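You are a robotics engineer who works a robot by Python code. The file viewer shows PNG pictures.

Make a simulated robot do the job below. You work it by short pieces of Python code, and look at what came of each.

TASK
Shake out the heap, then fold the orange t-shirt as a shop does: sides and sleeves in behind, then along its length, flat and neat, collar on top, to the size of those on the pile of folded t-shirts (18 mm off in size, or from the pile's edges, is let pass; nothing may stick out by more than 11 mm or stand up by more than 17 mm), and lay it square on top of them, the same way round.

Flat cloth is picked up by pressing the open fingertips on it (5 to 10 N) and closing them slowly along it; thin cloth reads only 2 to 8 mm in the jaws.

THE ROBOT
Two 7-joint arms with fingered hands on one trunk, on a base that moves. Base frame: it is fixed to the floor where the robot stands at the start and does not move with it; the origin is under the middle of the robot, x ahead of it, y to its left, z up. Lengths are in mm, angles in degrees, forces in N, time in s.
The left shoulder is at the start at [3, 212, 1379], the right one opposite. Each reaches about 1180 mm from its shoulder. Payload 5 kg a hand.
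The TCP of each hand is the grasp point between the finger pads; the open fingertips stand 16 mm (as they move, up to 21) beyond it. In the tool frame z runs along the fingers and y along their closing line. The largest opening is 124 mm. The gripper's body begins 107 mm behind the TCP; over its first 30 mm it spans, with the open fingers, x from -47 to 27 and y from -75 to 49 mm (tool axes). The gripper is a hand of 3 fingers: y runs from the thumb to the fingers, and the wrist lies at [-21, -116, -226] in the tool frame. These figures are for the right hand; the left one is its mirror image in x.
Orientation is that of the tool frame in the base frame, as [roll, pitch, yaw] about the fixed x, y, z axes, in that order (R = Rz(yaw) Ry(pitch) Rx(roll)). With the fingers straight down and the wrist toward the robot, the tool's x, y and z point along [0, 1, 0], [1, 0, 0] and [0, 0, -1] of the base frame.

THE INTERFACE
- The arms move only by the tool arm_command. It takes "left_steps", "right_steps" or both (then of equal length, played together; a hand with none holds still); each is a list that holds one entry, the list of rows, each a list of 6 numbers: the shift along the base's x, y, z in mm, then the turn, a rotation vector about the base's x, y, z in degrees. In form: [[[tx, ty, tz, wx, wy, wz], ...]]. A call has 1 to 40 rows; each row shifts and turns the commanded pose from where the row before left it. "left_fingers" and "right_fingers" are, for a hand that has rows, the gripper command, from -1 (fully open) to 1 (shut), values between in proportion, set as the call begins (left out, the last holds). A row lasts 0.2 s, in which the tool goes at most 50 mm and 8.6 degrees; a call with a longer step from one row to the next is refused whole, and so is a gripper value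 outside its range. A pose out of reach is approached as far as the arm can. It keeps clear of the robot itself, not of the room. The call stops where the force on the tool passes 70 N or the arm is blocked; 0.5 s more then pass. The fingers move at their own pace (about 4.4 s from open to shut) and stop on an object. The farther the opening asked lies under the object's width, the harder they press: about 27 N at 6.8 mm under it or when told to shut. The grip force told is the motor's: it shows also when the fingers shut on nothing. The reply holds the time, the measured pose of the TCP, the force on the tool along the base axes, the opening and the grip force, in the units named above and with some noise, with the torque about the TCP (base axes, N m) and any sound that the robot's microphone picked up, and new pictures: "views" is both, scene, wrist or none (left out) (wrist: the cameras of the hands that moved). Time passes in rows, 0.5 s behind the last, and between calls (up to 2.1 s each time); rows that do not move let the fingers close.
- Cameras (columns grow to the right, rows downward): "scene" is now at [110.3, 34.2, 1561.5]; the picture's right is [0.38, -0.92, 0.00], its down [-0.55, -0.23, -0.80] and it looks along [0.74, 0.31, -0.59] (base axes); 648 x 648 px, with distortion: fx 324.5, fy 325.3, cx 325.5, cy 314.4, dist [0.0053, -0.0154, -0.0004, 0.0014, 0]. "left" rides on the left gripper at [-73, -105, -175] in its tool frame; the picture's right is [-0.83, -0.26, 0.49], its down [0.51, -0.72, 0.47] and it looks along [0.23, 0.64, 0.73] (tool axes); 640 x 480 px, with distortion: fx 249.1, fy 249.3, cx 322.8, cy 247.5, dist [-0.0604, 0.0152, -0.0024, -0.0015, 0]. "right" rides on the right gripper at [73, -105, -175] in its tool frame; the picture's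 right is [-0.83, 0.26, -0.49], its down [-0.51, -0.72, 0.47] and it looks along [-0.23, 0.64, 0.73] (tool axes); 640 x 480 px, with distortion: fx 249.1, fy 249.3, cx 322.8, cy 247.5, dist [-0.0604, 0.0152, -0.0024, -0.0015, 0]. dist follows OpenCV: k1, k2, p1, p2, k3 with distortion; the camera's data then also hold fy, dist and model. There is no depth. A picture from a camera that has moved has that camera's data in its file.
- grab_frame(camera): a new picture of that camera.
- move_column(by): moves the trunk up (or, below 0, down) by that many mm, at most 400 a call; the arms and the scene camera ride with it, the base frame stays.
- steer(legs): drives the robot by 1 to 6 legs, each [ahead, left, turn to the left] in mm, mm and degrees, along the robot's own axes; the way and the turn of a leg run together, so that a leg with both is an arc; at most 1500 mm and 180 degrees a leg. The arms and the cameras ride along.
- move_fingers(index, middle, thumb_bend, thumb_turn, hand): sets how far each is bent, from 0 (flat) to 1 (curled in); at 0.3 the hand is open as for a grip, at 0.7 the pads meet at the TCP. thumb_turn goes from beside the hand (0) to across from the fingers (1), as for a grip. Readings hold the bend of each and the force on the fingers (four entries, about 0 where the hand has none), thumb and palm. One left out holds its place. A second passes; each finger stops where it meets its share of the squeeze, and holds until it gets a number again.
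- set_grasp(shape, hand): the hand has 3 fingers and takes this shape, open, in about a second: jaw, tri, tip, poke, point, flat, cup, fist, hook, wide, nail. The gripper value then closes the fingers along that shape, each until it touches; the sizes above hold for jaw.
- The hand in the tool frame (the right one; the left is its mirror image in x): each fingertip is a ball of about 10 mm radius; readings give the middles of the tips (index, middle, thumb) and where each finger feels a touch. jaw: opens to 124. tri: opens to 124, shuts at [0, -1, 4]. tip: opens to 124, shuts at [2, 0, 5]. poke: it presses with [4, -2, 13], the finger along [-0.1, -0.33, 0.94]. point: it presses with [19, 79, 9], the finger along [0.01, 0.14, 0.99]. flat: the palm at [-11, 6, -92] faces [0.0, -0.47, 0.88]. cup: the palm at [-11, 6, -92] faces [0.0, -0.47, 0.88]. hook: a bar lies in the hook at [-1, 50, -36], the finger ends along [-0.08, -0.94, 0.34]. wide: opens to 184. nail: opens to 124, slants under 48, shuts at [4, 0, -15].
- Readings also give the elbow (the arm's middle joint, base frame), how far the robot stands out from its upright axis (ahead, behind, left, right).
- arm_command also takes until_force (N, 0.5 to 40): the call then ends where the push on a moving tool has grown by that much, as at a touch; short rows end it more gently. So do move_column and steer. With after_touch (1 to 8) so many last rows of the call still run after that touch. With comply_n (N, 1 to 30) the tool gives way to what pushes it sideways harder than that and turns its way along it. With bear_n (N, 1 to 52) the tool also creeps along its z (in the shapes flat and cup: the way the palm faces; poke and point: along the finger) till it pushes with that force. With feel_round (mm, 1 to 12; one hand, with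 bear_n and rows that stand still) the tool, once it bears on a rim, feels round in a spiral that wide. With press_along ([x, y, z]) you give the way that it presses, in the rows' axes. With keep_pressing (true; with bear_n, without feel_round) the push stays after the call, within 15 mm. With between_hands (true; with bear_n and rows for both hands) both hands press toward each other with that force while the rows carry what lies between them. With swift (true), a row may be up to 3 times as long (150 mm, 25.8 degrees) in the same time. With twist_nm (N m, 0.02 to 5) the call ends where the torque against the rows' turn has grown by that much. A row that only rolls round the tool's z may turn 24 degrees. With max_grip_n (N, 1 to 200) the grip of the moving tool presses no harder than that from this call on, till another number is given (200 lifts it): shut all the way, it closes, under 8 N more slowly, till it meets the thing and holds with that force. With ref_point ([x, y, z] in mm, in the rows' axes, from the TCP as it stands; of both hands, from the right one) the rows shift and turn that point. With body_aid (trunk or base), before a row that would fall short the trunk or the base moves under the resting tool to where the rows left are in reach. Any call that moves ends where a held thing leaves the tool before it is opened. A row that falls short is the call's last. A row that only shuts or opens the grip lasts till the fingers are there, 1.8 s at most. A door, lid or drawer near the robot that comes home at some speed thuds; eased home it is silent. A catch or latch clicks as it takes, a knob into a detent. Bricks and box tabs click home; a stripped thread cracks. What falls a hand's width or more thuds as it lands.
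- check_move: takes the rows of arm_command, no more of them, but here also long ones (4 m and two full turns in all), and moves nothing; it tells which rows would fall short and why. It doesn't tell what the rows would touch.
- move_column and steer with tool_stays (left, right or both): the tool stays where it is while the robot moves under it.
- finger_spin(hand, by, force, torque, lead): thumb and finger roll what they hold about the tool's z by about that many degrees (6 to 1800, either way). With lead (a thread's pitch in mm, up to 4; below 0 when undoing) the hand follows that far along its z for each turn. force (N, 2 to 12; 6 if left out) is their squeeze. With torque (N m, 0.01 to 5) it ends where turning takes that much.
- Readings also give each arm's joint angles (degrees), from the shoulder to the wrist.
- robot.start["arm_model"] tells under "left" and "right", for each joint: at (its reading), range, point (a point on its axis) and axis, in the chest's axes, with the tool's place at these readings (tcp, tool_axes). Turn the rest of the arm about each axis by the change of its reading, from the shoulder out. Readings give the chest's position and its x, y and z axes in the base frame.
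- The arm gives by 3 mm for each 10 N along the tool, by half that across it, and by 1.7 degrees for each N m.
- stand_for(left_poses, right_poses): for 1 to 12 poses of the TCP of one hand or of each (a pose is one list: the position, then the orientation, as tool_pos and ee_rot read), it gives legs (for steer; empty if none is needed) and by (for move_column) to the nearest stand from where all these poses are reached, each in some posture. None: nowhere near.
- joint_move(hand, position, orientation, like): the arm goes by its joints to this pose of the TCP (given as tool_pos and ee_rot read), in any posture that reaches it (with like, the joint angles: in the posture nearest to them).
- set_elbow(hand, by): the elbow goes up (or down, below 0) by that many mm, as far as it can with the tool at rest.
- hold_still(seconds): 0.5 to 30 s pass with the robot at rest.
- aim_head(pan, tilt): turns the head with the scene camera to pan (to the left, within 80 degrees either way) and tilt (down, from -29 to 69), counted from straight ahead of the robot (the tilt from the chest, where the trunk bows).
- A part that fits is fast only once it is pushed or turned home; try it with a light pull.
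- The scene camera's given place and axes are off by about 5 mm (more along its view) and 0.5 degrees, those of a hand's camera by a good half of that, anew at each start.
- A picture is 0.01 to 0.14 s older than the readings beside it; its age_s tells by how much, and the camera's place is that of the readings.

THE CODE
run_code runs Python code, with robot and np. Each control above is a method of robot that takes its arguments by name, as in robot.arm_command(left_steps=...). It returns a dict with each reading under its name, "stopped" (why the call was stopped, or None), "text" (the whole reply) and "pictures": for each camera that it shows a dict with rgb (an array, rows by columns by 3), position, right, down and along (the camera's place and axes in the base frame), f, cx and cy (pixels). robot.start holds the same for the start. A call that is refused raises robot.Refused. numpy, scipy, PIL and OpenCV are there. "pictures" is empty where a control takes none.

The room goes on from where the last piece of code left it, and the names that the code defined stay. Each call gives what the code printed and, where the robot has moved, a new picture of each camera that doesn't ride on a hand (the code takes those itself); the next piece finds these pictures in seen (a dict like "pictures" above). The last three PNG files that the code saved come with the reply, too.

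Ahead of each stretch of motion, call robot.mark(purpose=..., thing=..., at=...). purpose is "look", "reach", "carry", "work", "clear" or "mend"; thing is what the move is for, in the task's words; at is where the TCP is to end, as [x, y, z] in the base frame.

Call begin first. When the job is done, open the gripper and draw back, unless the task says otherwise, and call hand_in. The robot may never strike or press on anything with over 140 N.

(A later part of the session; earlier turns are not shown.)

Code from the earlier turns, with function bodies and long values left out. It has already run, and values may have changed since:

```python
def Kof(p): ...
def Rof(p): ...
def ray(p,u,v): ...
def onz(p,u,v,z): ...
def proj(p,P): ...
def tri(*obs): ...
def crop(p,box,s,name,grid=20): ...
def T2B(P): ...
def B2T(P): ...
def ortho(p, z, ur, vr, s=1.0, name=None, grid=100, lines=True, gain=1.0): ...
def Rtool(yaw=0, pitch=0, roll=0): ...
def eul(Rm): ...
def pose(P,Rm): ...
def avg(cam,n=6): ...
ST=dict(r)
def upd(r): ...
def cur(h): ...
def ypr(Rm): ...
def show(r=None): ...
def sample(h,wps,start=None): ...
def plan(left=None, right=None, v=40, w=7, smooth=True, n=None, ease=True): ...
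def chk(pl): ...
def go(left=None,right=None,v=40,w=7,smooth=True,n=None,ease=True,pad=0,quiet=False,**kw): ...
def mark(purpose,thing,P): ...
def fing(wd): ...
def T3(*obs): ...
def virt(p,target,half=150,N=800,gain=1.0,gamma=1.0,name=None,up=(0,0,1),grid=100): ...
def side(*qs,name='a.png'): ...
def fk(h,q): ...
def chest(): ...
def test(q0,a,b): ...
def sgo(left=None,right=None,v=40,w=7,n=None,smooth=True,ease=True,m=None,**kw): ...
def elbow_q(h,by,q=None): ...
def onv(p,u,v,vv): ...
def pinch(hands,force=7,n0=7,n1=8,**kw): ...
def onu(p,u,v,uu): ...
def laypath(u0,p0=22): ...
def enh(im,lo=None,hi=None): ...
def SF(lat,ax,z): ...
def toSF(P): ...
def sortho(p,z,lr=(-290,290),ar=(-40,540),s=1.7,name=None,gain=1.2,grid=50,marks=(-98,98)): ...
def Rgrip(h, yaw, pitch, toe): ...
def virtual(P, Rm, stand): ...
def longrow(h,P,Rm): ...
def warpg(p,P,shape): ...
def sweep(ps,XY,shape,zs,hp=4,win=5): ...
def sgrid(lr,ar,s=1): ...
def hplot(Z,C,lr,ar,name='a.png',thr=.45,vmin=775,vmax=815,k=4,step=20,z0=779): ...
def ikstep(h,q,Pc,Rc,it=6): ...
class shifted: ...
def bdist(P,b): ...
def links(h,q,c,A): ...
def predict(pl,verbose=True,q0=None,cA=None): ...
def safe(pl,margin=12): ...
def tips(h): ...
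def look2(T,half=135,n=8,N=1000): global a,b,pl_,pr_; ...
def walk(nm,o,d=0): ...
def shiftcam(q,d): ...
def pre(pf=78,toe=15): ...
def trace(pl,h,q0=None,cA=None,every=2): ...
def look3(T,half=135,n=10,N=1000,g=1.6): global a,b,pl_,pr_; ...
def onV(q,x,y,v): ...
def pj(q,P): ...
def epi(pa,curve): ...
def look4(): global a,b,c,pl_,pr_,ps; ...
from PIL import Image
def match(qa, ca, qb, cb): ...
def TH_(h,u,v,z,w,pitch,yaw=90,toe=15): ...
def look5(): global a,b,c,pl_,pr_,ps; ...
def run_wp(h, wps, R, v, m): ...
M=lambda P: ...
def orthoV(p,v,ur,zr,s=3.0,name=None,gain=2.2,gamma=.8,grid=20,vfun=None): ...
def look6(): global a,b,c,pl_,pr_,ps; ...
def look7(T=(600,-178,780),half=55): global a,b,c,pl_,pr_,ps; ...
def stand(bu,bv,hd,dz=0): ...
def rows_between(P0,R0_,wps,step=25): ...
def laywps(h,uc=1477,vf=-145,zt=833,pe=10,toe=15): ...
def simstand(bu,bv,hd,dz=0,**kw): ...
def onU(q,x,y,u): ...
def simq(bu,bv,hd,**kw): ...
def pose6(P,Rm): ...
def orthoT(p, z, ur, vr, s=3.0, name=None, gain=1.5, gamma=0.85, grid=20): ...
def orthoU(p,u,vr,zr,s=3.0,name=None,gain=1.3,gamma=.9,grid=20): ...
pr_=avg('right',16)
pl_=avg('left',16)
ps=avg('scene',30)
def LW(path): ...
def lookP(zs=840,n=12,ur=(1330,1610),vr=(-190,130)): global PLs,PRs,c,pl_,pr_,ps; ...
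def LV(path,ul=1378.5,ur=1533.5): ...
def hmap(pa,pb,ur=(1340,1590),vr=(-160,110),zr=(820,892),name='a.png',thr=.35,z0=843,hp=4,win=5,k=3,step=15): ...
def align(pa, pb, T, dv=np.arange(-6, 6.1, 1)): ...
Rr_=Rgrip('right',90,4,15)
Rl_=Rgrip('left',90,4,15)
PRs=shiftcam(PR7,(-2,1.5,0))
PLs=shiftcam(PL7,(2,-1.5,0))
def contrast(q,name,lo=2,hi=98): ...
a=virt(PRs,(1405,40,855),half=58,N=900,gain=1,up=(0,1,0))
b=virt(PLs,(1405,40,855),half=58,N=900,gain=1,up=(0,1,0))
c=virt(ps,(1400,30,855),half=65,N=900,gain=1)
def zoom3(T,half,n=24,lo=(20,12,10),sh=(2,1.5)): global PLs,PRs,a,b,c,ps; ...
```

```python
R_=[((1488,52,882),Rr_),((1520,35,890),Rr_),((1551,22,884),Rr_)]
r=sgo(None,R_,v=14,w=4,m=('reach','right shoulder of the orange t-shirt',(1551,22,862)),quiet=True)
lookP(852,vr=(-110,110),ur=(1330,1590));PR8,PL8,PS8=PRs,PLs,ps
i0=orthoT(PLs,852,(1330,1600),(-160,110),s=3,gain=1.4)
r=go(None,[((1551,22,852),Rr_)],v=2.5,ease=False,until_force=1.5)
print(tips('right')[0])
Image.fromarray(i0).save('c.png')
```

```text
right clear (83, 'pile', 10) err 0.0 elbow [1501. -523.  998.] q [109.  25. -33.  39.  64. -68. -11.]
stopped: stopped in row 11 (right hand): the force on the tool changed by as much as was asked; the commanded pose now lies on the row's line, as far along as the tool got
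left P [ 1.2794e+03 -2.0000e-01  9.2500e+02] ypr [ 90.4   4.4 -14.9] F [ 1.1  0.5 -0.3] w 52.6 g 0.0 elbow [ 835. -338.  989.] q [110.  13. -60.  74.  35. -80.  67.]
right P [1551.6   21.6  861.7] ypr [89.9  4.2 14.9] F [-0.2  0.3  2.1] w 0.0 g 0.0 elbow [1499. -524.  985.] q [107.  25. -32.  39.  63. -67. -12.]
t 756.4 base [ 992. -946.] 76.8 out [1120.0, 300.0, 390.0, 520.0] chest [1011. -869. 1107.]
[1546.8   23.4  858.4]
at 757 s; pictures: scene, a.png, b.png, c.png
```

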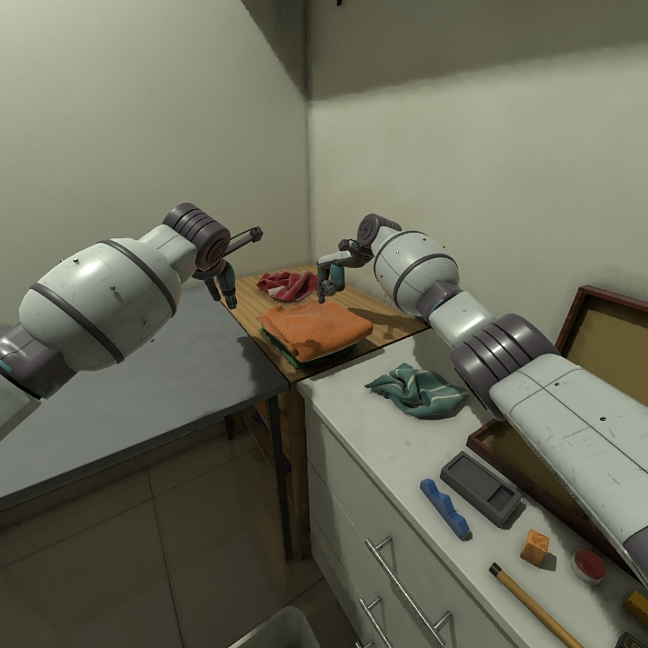

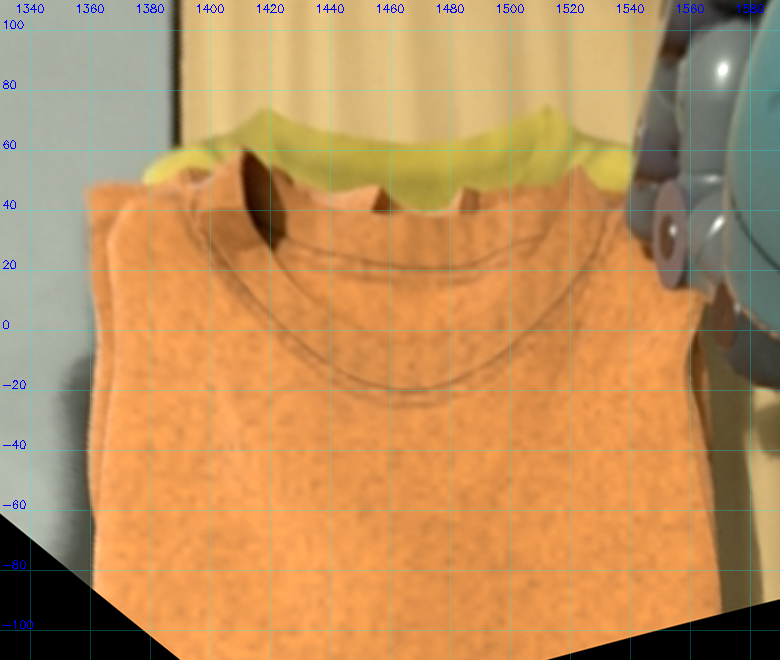

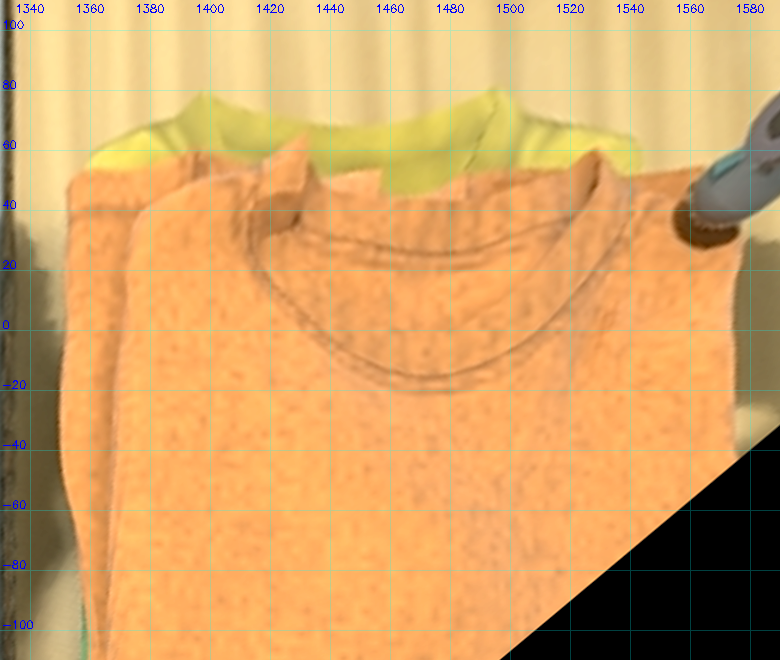

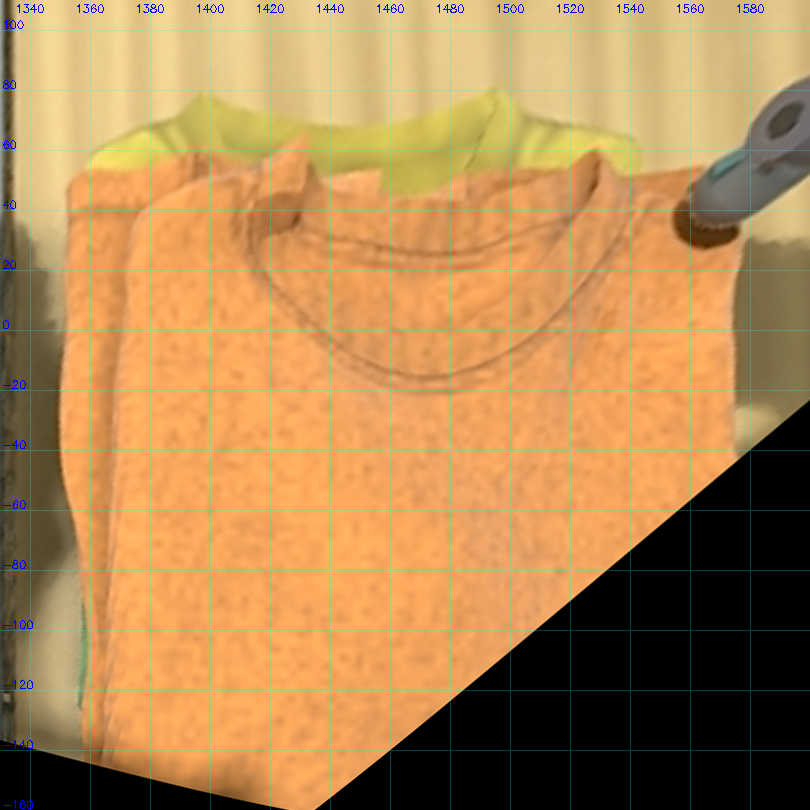

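```python
PLb=shiftcam(avg('left',12),(2,-1.5,0));psb=avg('scene',20)
mark('work','collar half of the orange t-shirt, drawn forward',(1551,36,861))
r=go(None,[((1551.6,36,861.5),Rr_)],v=2.5,smooth=False,ease=False,pad=2)
print(tips('right')[0])
lookP(852,vr=(-110,110),ur=(1330,1590))
i0=orthoT(PLb,852,(1440,1610),(-40,110),s=4,gain=1.3);i1=orthoT(PLs,852,(1440,1610),(-40,110),s=4,gain=1.3)
Image.fromarray(np.hstack([i0,i1])).save('b.png')
```

```text
stopped: None
left P [ 1.2794e+03 -3.0000e-01  9.2510e+02] ypr [ 90.4   4.5 -14.9] F [ 1.1  0.6 -0.1] w 52.6 g 0.1 elbow [ 835. -338.  989.] q [110.  13. -60.  74.  35. -80.  67.]
right P [1551.4   35.9  862.1] ypr [90.   3.7 15.3] F [-0.7 -0.7  1.3] w 0.0 g 0.0 elbow [1481. -506. 1009.] q [111.  22. -32.  31.  63. -66. -16.]
t 759.3 base [ 992. -946.] 76.8 out [1140.0, 300.0, 390.0, 520.0] chest [1011. -869. 1107.]
[1546.4   37.3  859.6]
at 761 s; pictures: scene, a.png, c.png, b.png
```

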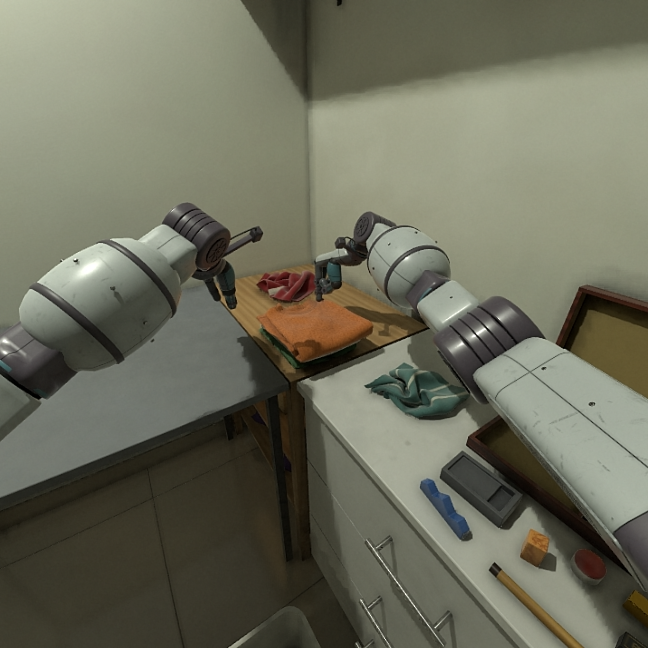

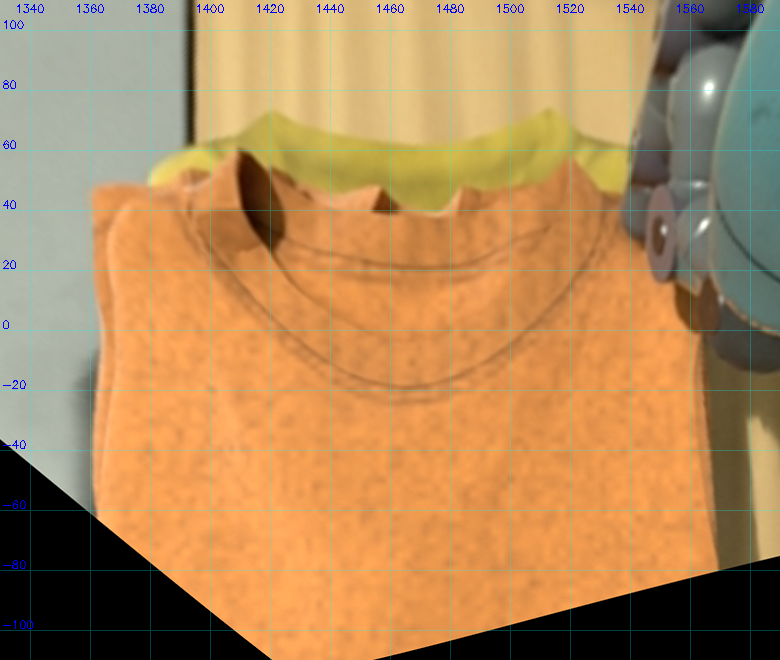

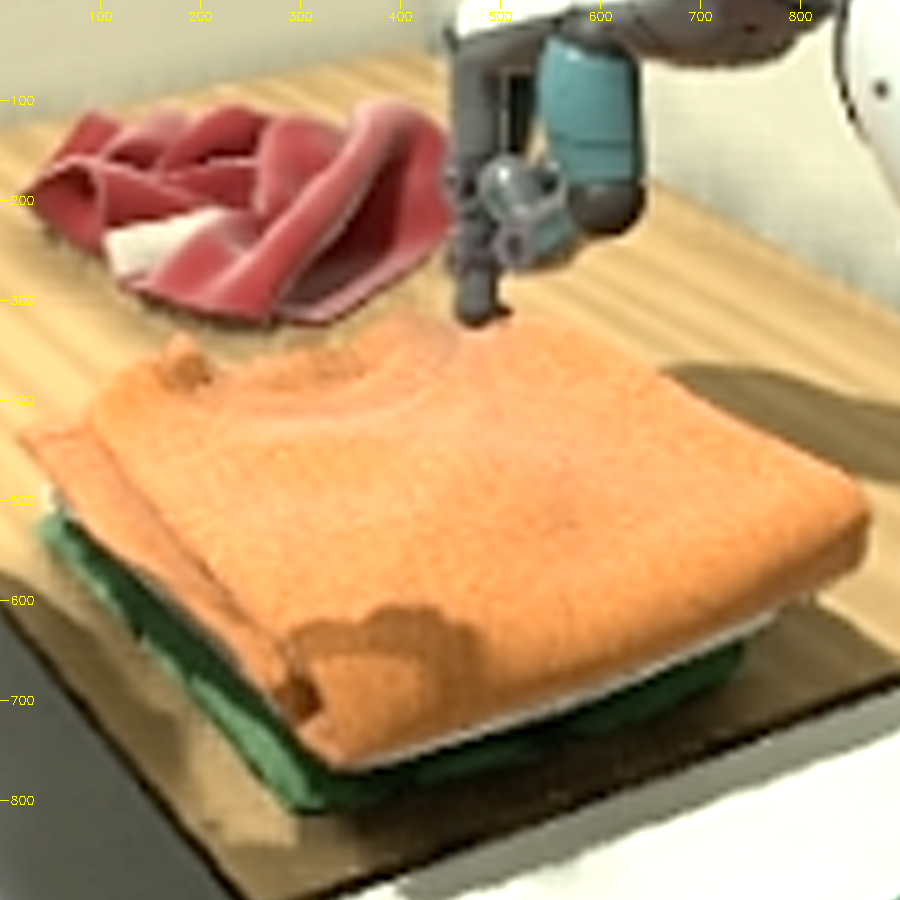

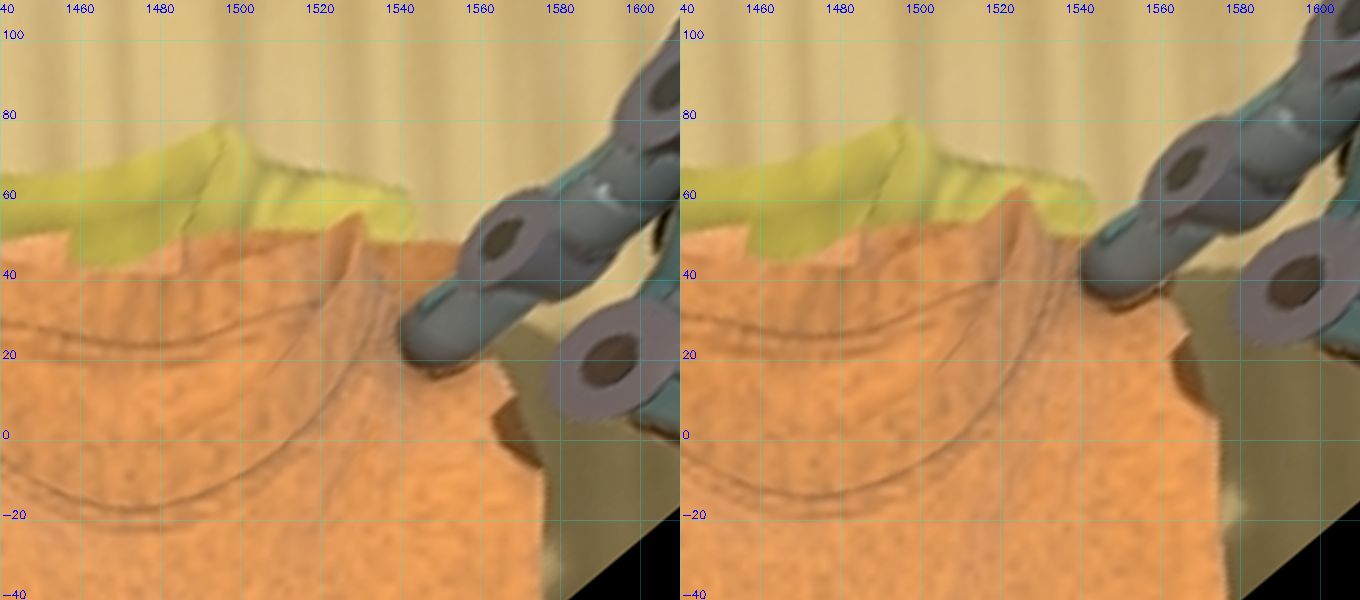

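```python
r=sgo([((1362,42,905),Rl_)],None,v=20,w=4,m=('reach','left hem corner of the orange t-shirt',(1364,45,860)),quiet=True)
r=robot.set_grasp(shape='poke',hand='left');upd(r)
r=go([((1364,44,878),Rl_)],None,v=10,pad=2)
print(ST['left_bend'],tips('left'))
zoom3((1385,35,852),60,n=14)
t=tips('left')[0];print(pj(a,t),pj(a,t+[2,-1.5,0]),pj(b,t+[2,-1.5,0]),pj(c,t))
```

```text
left clear (131, 'pile', 10) err 0.0 elbow [ 937. -350. 1017.] q [114.   1. -61.  52.  35. -71.  63.]
stopped: None
left P [1364.6   44.8  878.5] ypr [ 89.7   3.8 -15.3] F [ 1.   0.2 -0.1] w 0.0 g 0.0 elbow [ 940. -352. 1005.] q [113.   1. -62.  50.  34. -68.  63.]
right P [1551.1   35.9  861.9] ypr [89.9  3.7 15.3] F [-0.8 -0.5  1.4] w 0.0 g 0.2 elbow [1481. -506. 1009.] q [111.  22. -32.  31.  63. -66. -16.]
t 766.3 base [ 992. -946.] 76.8 out [1140.0, 300.0, 290.0, 520.0] chest [1011. -869. 1107.]
[0.71, 0.93, 1.0, 1.0] [[1370.3   46.6  876.9]
 [1336.8   37.7  929.4]
 [1359.2   37.4  928.2]]
[246.54191147 332.27596197] [257.58316272 337.91170476] [341.28547135 285.50164764] [326.25627366 281.98610559]
at 766 s; pictures: scene, a.png, b.png, c.png
```

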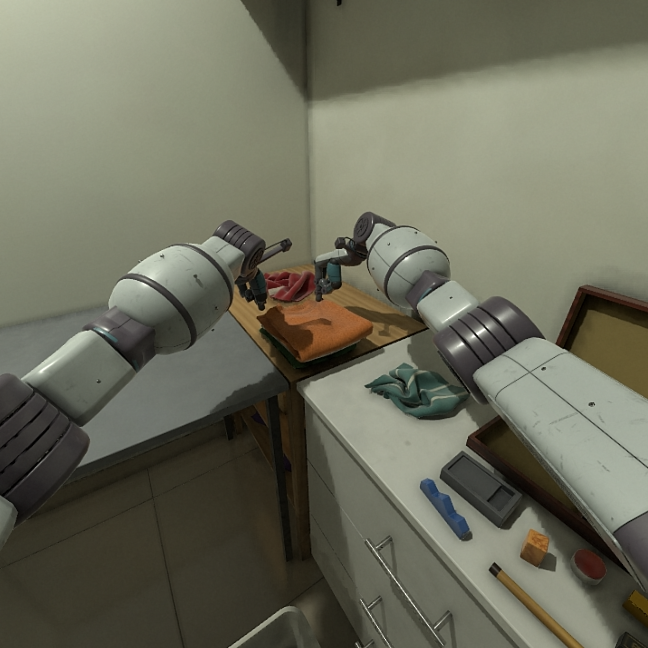

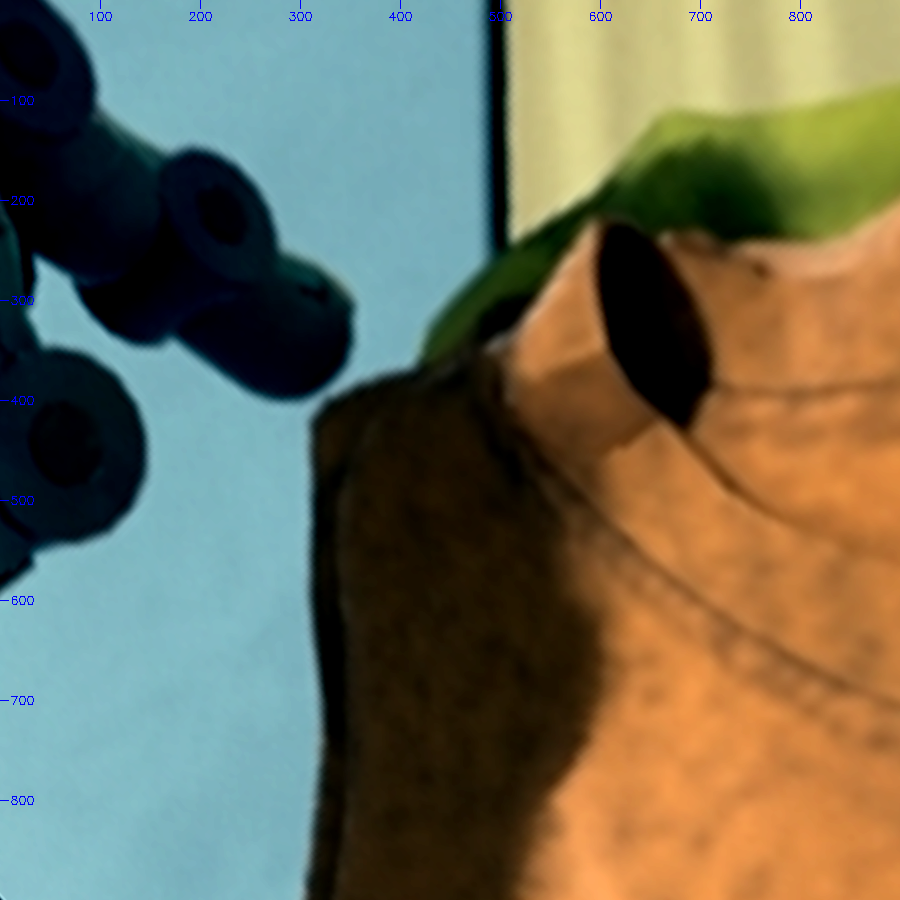

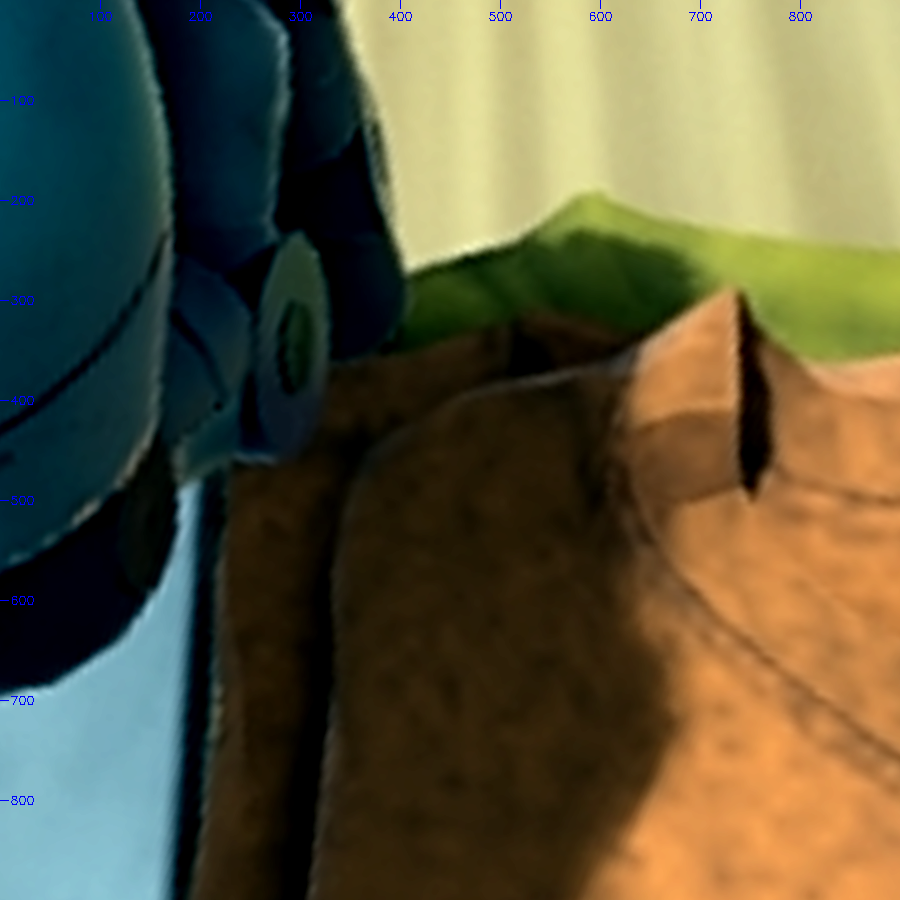

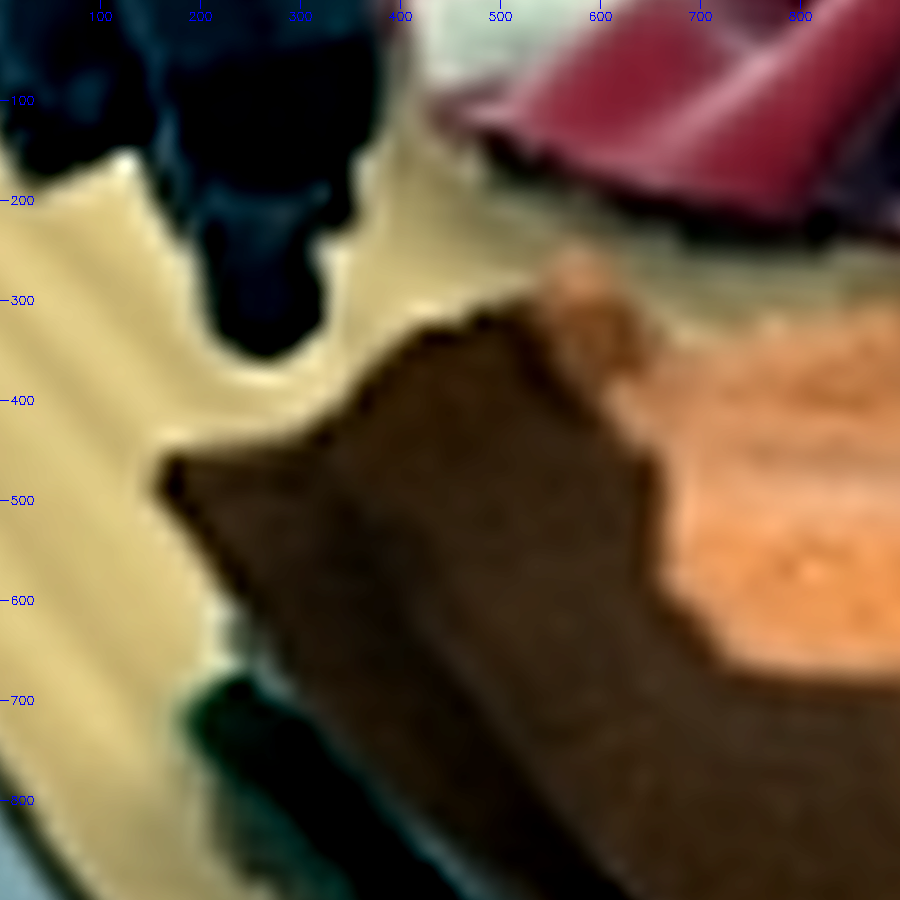

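```python
print([B2T(onz(b,x,y,846)).round(1) for x,y in [(340,365),(500,330),(225,600),(200,850)]])
r=go([((1364.5,40,868),Rl_),((1364.5,40,846),Rl_)],None,v=2.5,ease=False,smooth=False,until_force=1.3)
print(tips('left')[0])
P0=cur('left')[0]
def edgeL(z=846):
    global pl_,pr_,ps,PLs,PRs,c
    pl_=avg('left',14);pr_=avg('right',14);ps=avg('scene',24)
    PLs=shiftcam(pl_,(2,-1.5,0));PRs=shiftcam(pr_,(-4,1.5,0))
    return np.hstack([orthoT(p,z,(1335,1475),(-110,90),s=4,gain=2.0,gamma=.75,grid=10 if 0 else 20) for p in (PLs,PRs)])
e0=edgeL();Image.fromarray(e0).save('a.png')
mark('work','left hem edge of the orange t-shirt, rolled inward',P0+[20,0,0])
r=go([(P0+[20,-1,0.5],Rl_)],None,v=2.5,ease=False,smooth=False,pad=2);print(tips('left')[0])
e1=edgeL();Image.fromarray(e1).save('b.png')
c=virt(ps,(1400,-20,850),half=110,N=900,gain=2.4,gamma=.8,name='c.png')
```

```text
[array([1369.3,   52. ,  846. ]), array([1391.9,   57.3,  846. ]), array([1355.1,   16.3,  846. ]), array([1354.,  -17.,  846.])]
stopped: stopped in row 11 (left hand): the force on the tool changed by as much as was asked; the commanded pose now lies on the row's line, as far along as the tool got
left P [1364.    39.3  857.9] ypr [ 90.2   4.2 -14.9] F [1.  0.6 0.5] w 0.0 g 0.1 elbow [ 936. -354.  991.] q [111.   1. -62.  52.  32. -68.  65.]
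right P [1550.9   35.8  861.9] ypr [90.   3.7 15.3] F [-0.7 -0.6  1.5] w 0.0 g 0.0 elbow [1481. -506. 1009.] q [111.  22. -32.  31.  63. -66. -16.]
t 769.1 base [ 992. -946.] 76.8 out [1140.0, 300.0, 290.0, 520.0] chest [1011. -869. 1107.]
[1369.6   41.2  856.3]
stopped: None
left P [1383.7   37.8  858.7] ypr [ 90.2   4.2 -14.9] F [ 0.8  0.3 -0.3] w 0.0 g 0.1 elbow [ 959. -360.  997.] q [112.  -2. -62.  48.  32. -67.  64.]
right P [1551.    35.9  861.8] ypr [89.9  3.7 15.3] F [-0.5 -0.4  1.4] w 0.0 g 0.1 elbow [1481. -506. 1009.] q [111.  22. -32.  31.  63. -66. -16.]
t 771.4 base [ 992. -946.] 76.8 out [1140.0, 300.0, 290.0, 520.0] chest [1011. -869. 1107.]
[1389.3   39.4  856. ]
at 773 s; pictures: scene, a.png, b.png, c.png
```

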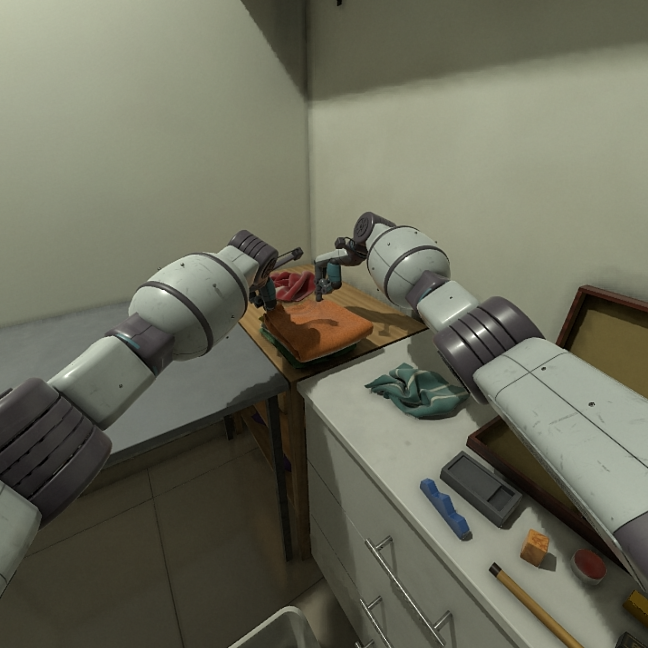

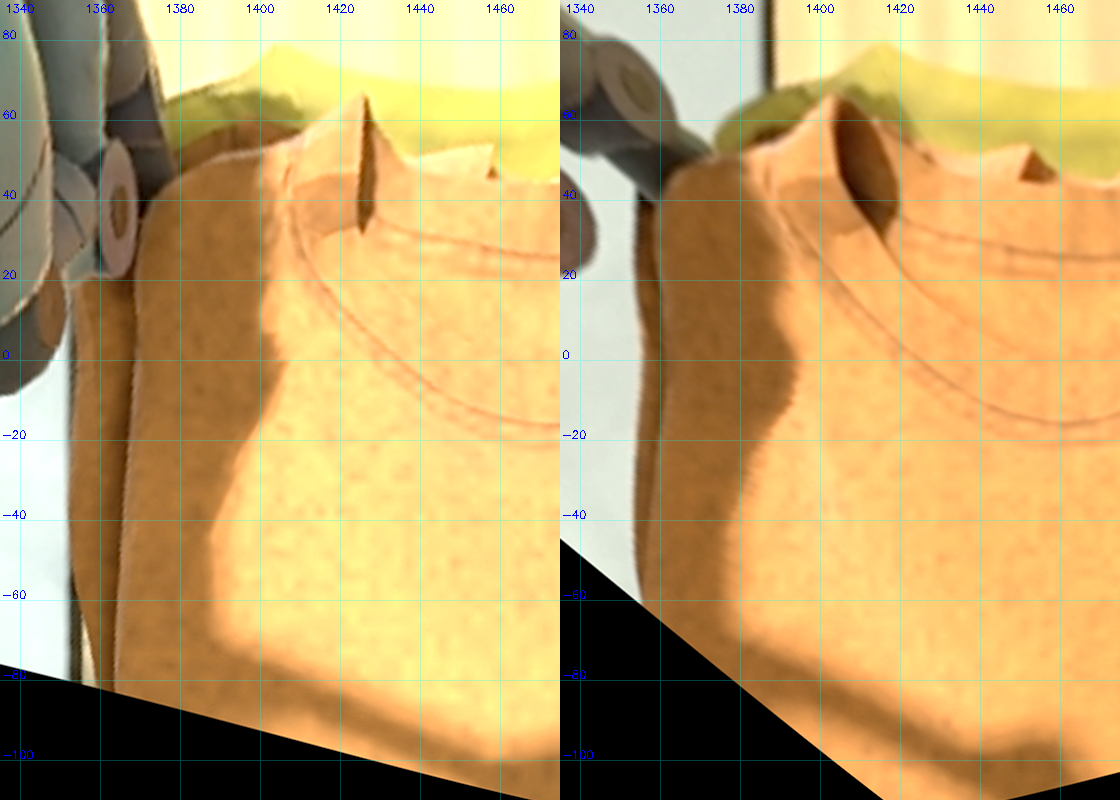

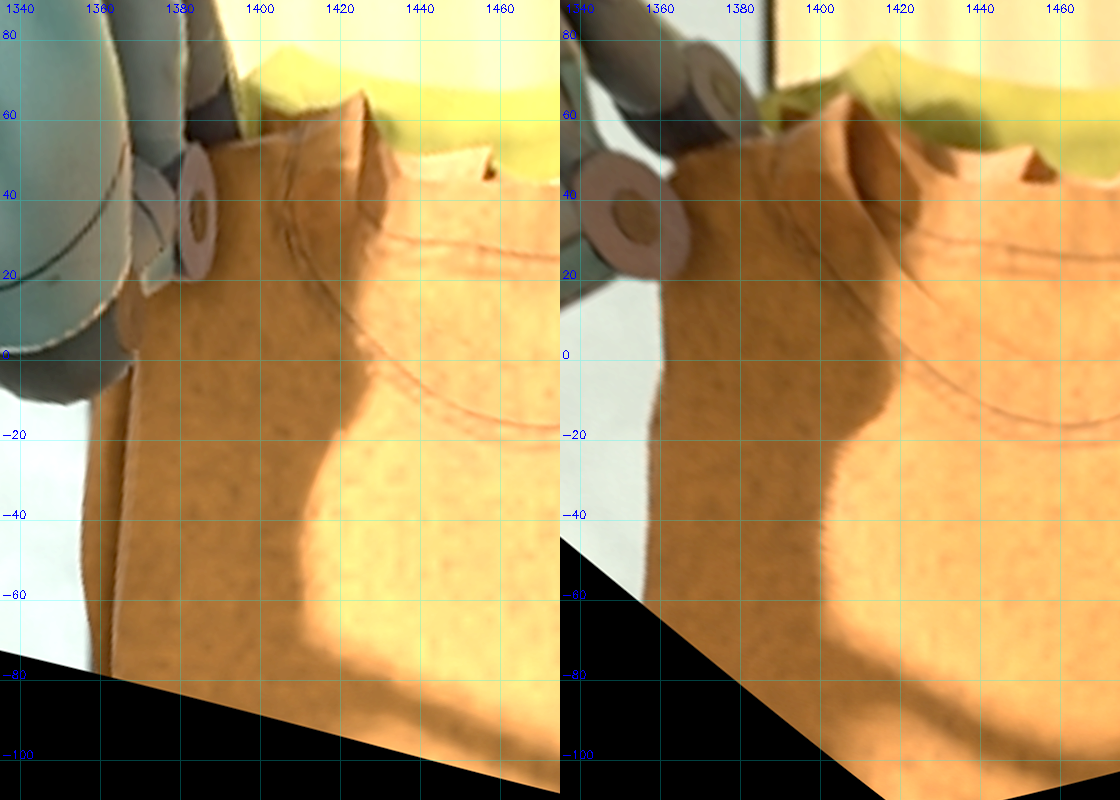

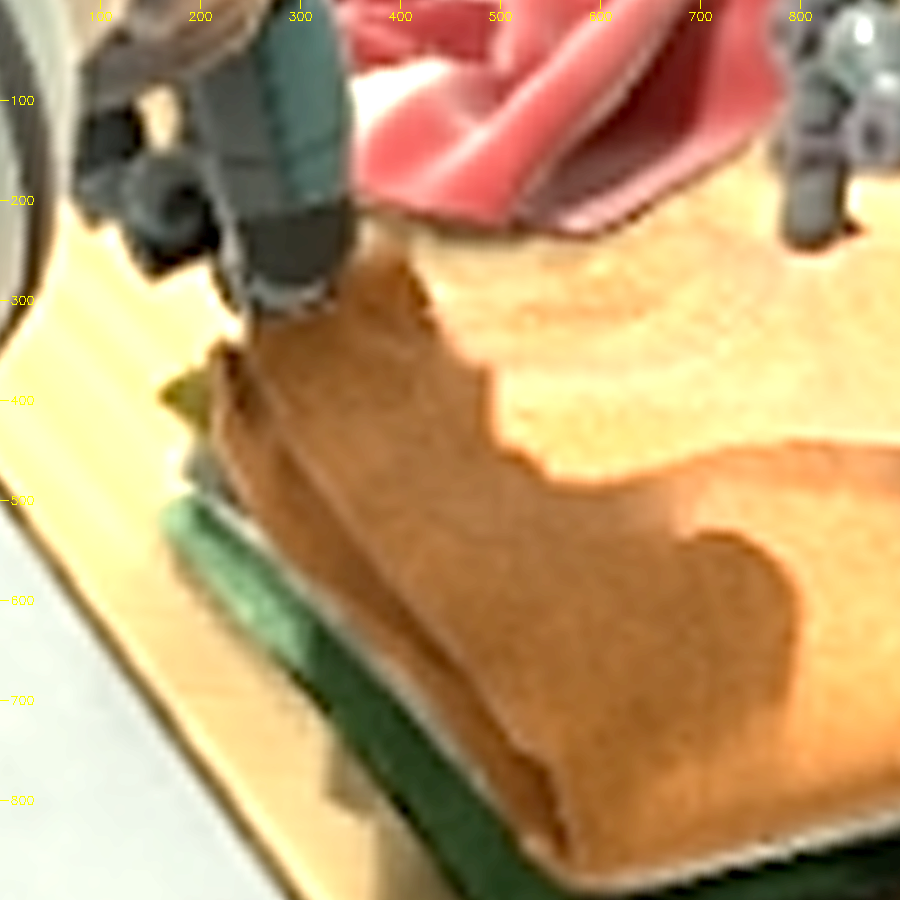

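```python
r=go([((1385,39,855.8),Rl_),((1399,40,855.8),Rl_)],None,v=2.5,ease=False,smooth=False,pad=2);print(tips('left')[0])
e2=edgeL();Image.fromarray(e2).save('b.png')
c=virt(ps,(1400,-20,850),half=110,N=900,gain=2.4,gamma=.8,name='c.png')
```

```text
stopped: None
left P [1399.3   39.7  857. ] ypr [ 89.7   4.2 -14.9] F [-0.4 -0.2  2.5] w 0.0 g 0.1 elbow [ 968. -357. 1033.] q [117.  -2. -74.  44.  42. -62.  68.]
right P [1550.9   35.7  862.1] ypr [89.9  3.7 15.3] F [-0.6  0.1  1.2] w 0.0 g 0.0 elbow [1481. -506. 1009.] q [111.  22. -32.  31.  63. -66. -16.]
t 775.1 base [ 992. -946.] 76.8 out [1140.0, 300.0, 280.0, 520.0] chest [1011. -869. 1108.]
[1405.    40.7  855. ]
at 775 s; pictures: scene, b.png, c.png
```

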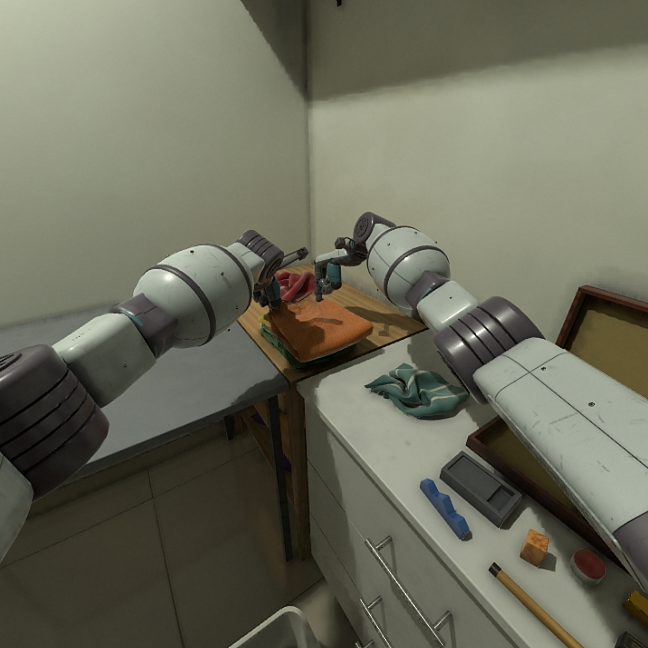

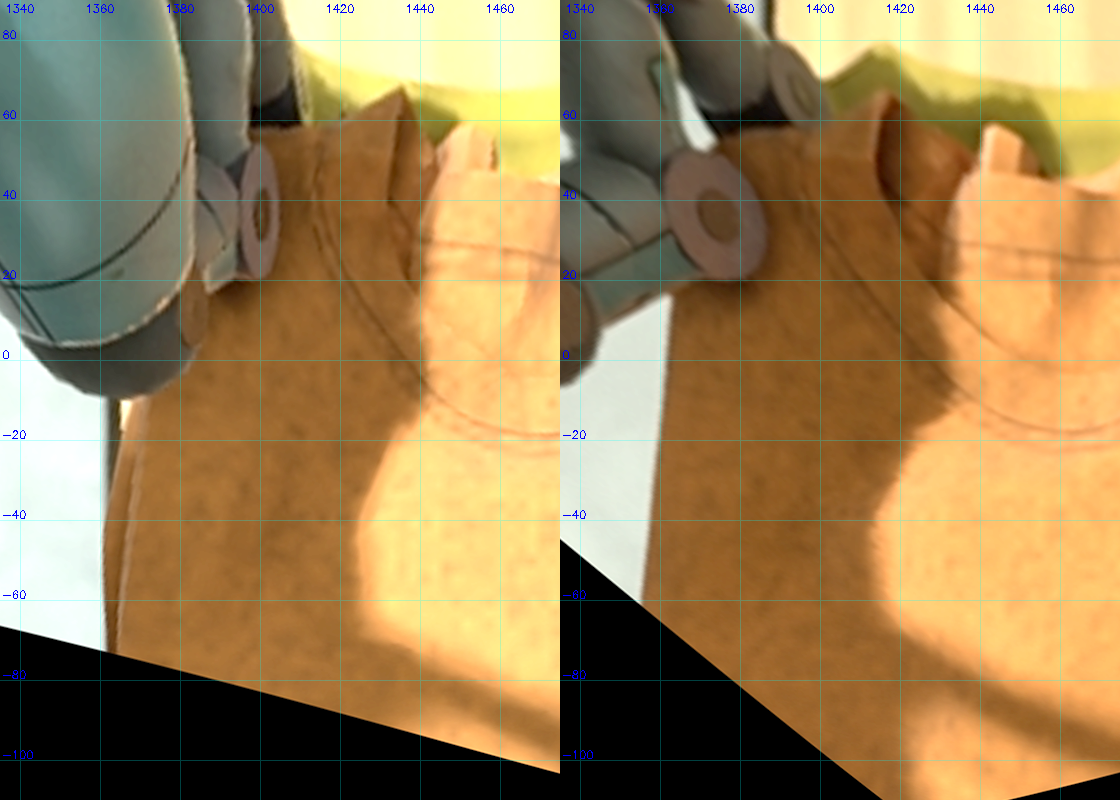

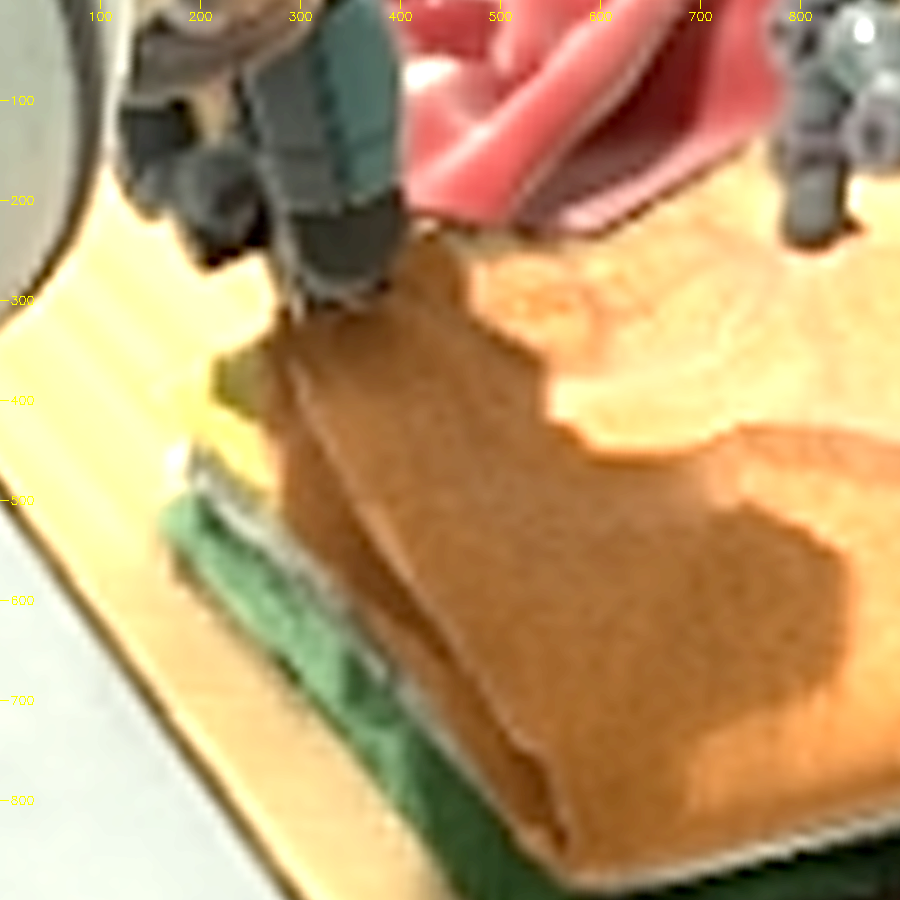

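```python
PRs=shiftcam(avg('right',24),(-4,1.5,0));PLs=shiftcam(avg('left',24),(2,-1.5,0));ps=avg('scene',30)
d=align(PRs,PLs,(1475,-30),dv=np.arange(-3,3.1,1));print(d)
PRs=shiftcam(PRs,(0,d/2,0));PLs=shiftcam(PLs,(0,-d/2,0))
Z,Cc=hmap(PRs,PLs,vr=(-110,100),zr=(825,905),name='c.png')
a=virt(PRs,(1450,40,860),half=62,N=900,gain=1.7,gamma=.8,name='a.png',up=(0,1,0))
b=virt(PLs,(1450,40,860),half=62,N=900,gain=1.45,gamma=.8,name='b.png',up=(0,1,0))
```

```text
[0.49 0.69 0.78 0.65 0.45 0.35 0.31]
-1.0
at 775 s; pictures: c.png, a.png, b.png
```

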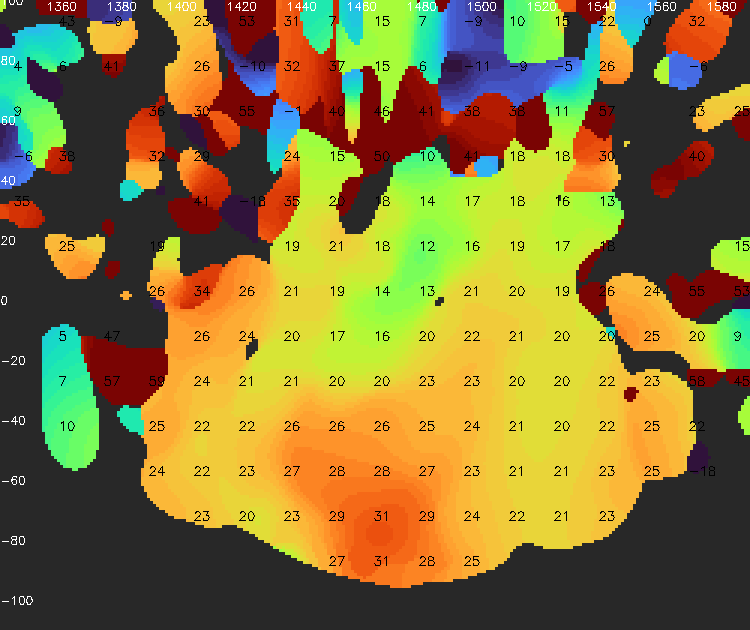

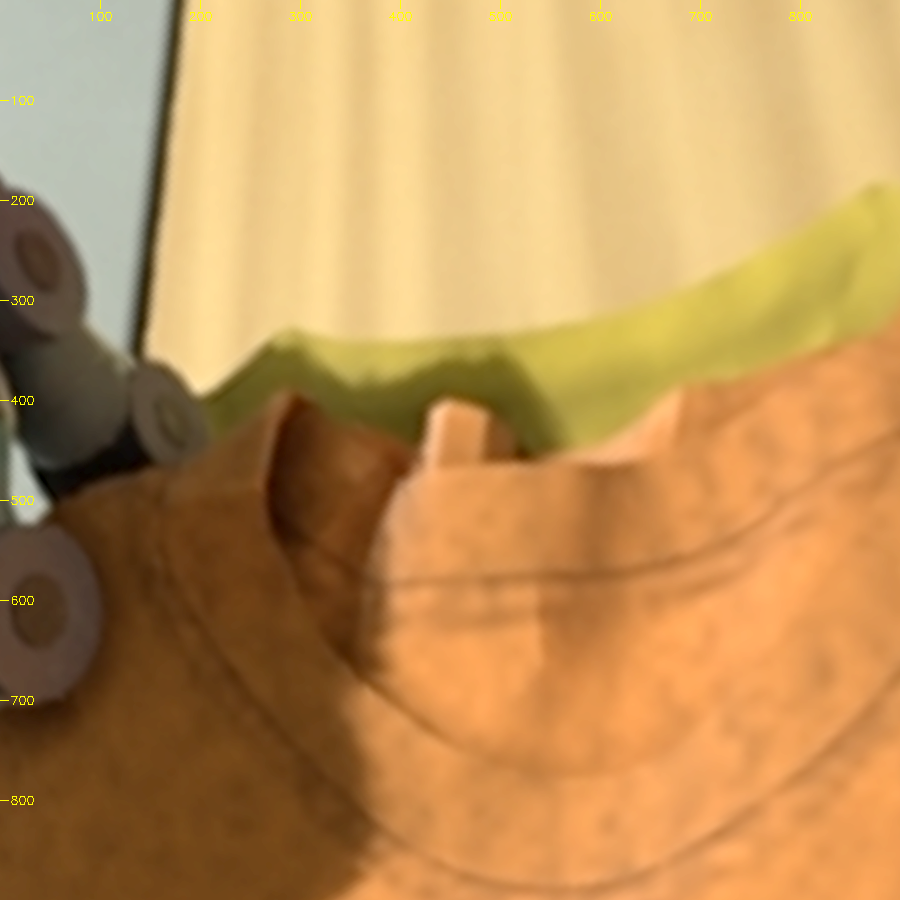

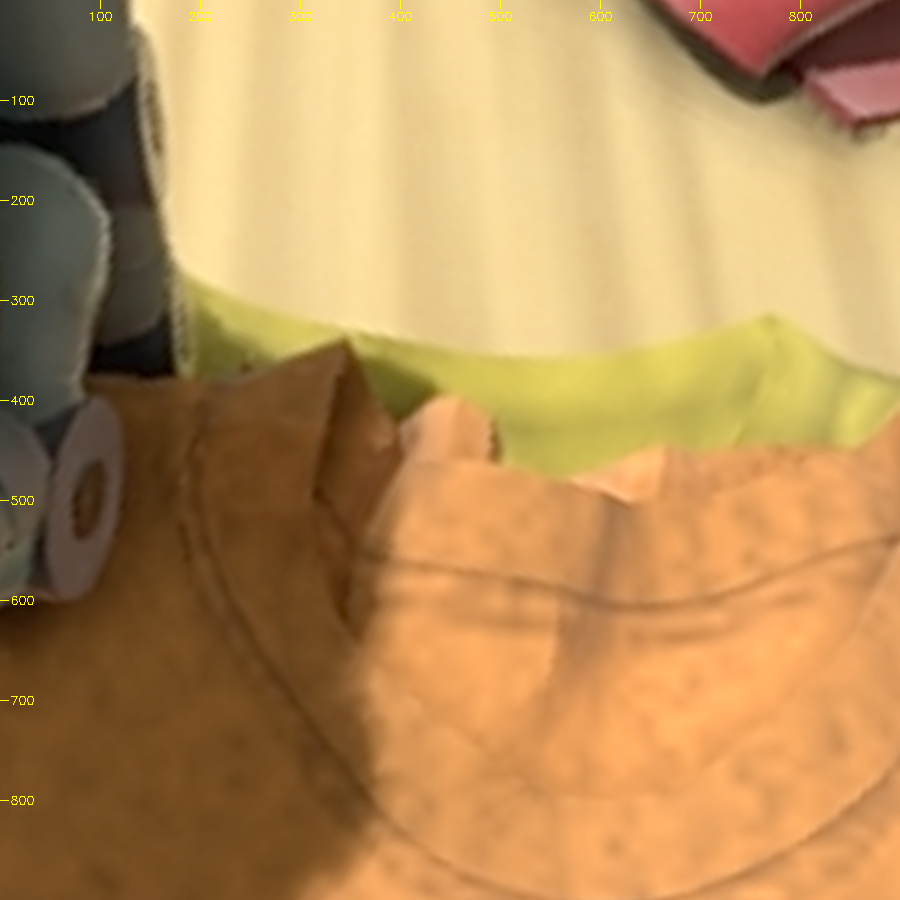

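```python
R32=Rgrip('right',90,4,32)
R_=[((1549,36,880),Rr_),((1500,38,892),Rgrip('right',90,4,27)),((1461,40,882),R32)]
r=sgo(None,R_,v=14,w=4,m=('reach','free end of the hem flap',(1461,40,856)),quiet=True)
if r is not None:
    r=go(None,[((1461,40,846),R32)],v=2.5,ease=False,until_force=1.8)
    print(tips('right')[0])
    PRs=shiftcam(avg('right',14),(-4,1,0));PLs=shiftcam(avg('left',14),(2,-1,0));ps=avg('scene',24)
    a=virt(PRs,(1450,40,860),half=70,N=900,gain=1.7,gamma=.8,name='a.png',up=(0,1,0))
    b=virt(PLs,(1450,40,860),half=70,N=900,gain=1.45,gamma=.8,name='b.png',up=(0,1,0))
```

```text
right clear (76, 'clutter', 2) err 0.0 elbow [1467. -505.  981.] q [107.  20. -26.  36.  70. -69.  -8.]
stopped: stopped in row 13 (right hand): the force on the tool changed by as much as was asked; the commanded pose now lies on the row's line, as far along as the tool got
left P [1399.4   40.5  856.4] ypr [ 89.7   4.2 -14.9] F [0.9 0.7 0.8] w 0.0 g 0.0 elbow [ 968. -357. 1033.] q [117.  -2. -74.  44.  42. -62.  68.]
right P [1461.    39.9  857. ] ypr [89.9  4.  31.9] F [-0.4  0.2  1.5] w 0.0 g 0.1 elbow [1463. -506.  968.] q [105.  20. -25.  36.  69. -68.  -9.]
t 780.8 base [ 992. -946.] 76.8 out [1130.0, 300.0, 280.0, 490.0] chest [1011. -869. 1108.]
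[1454.8   40.   857. ]
at 782 s; pictures: scene, a.png, b.png
```

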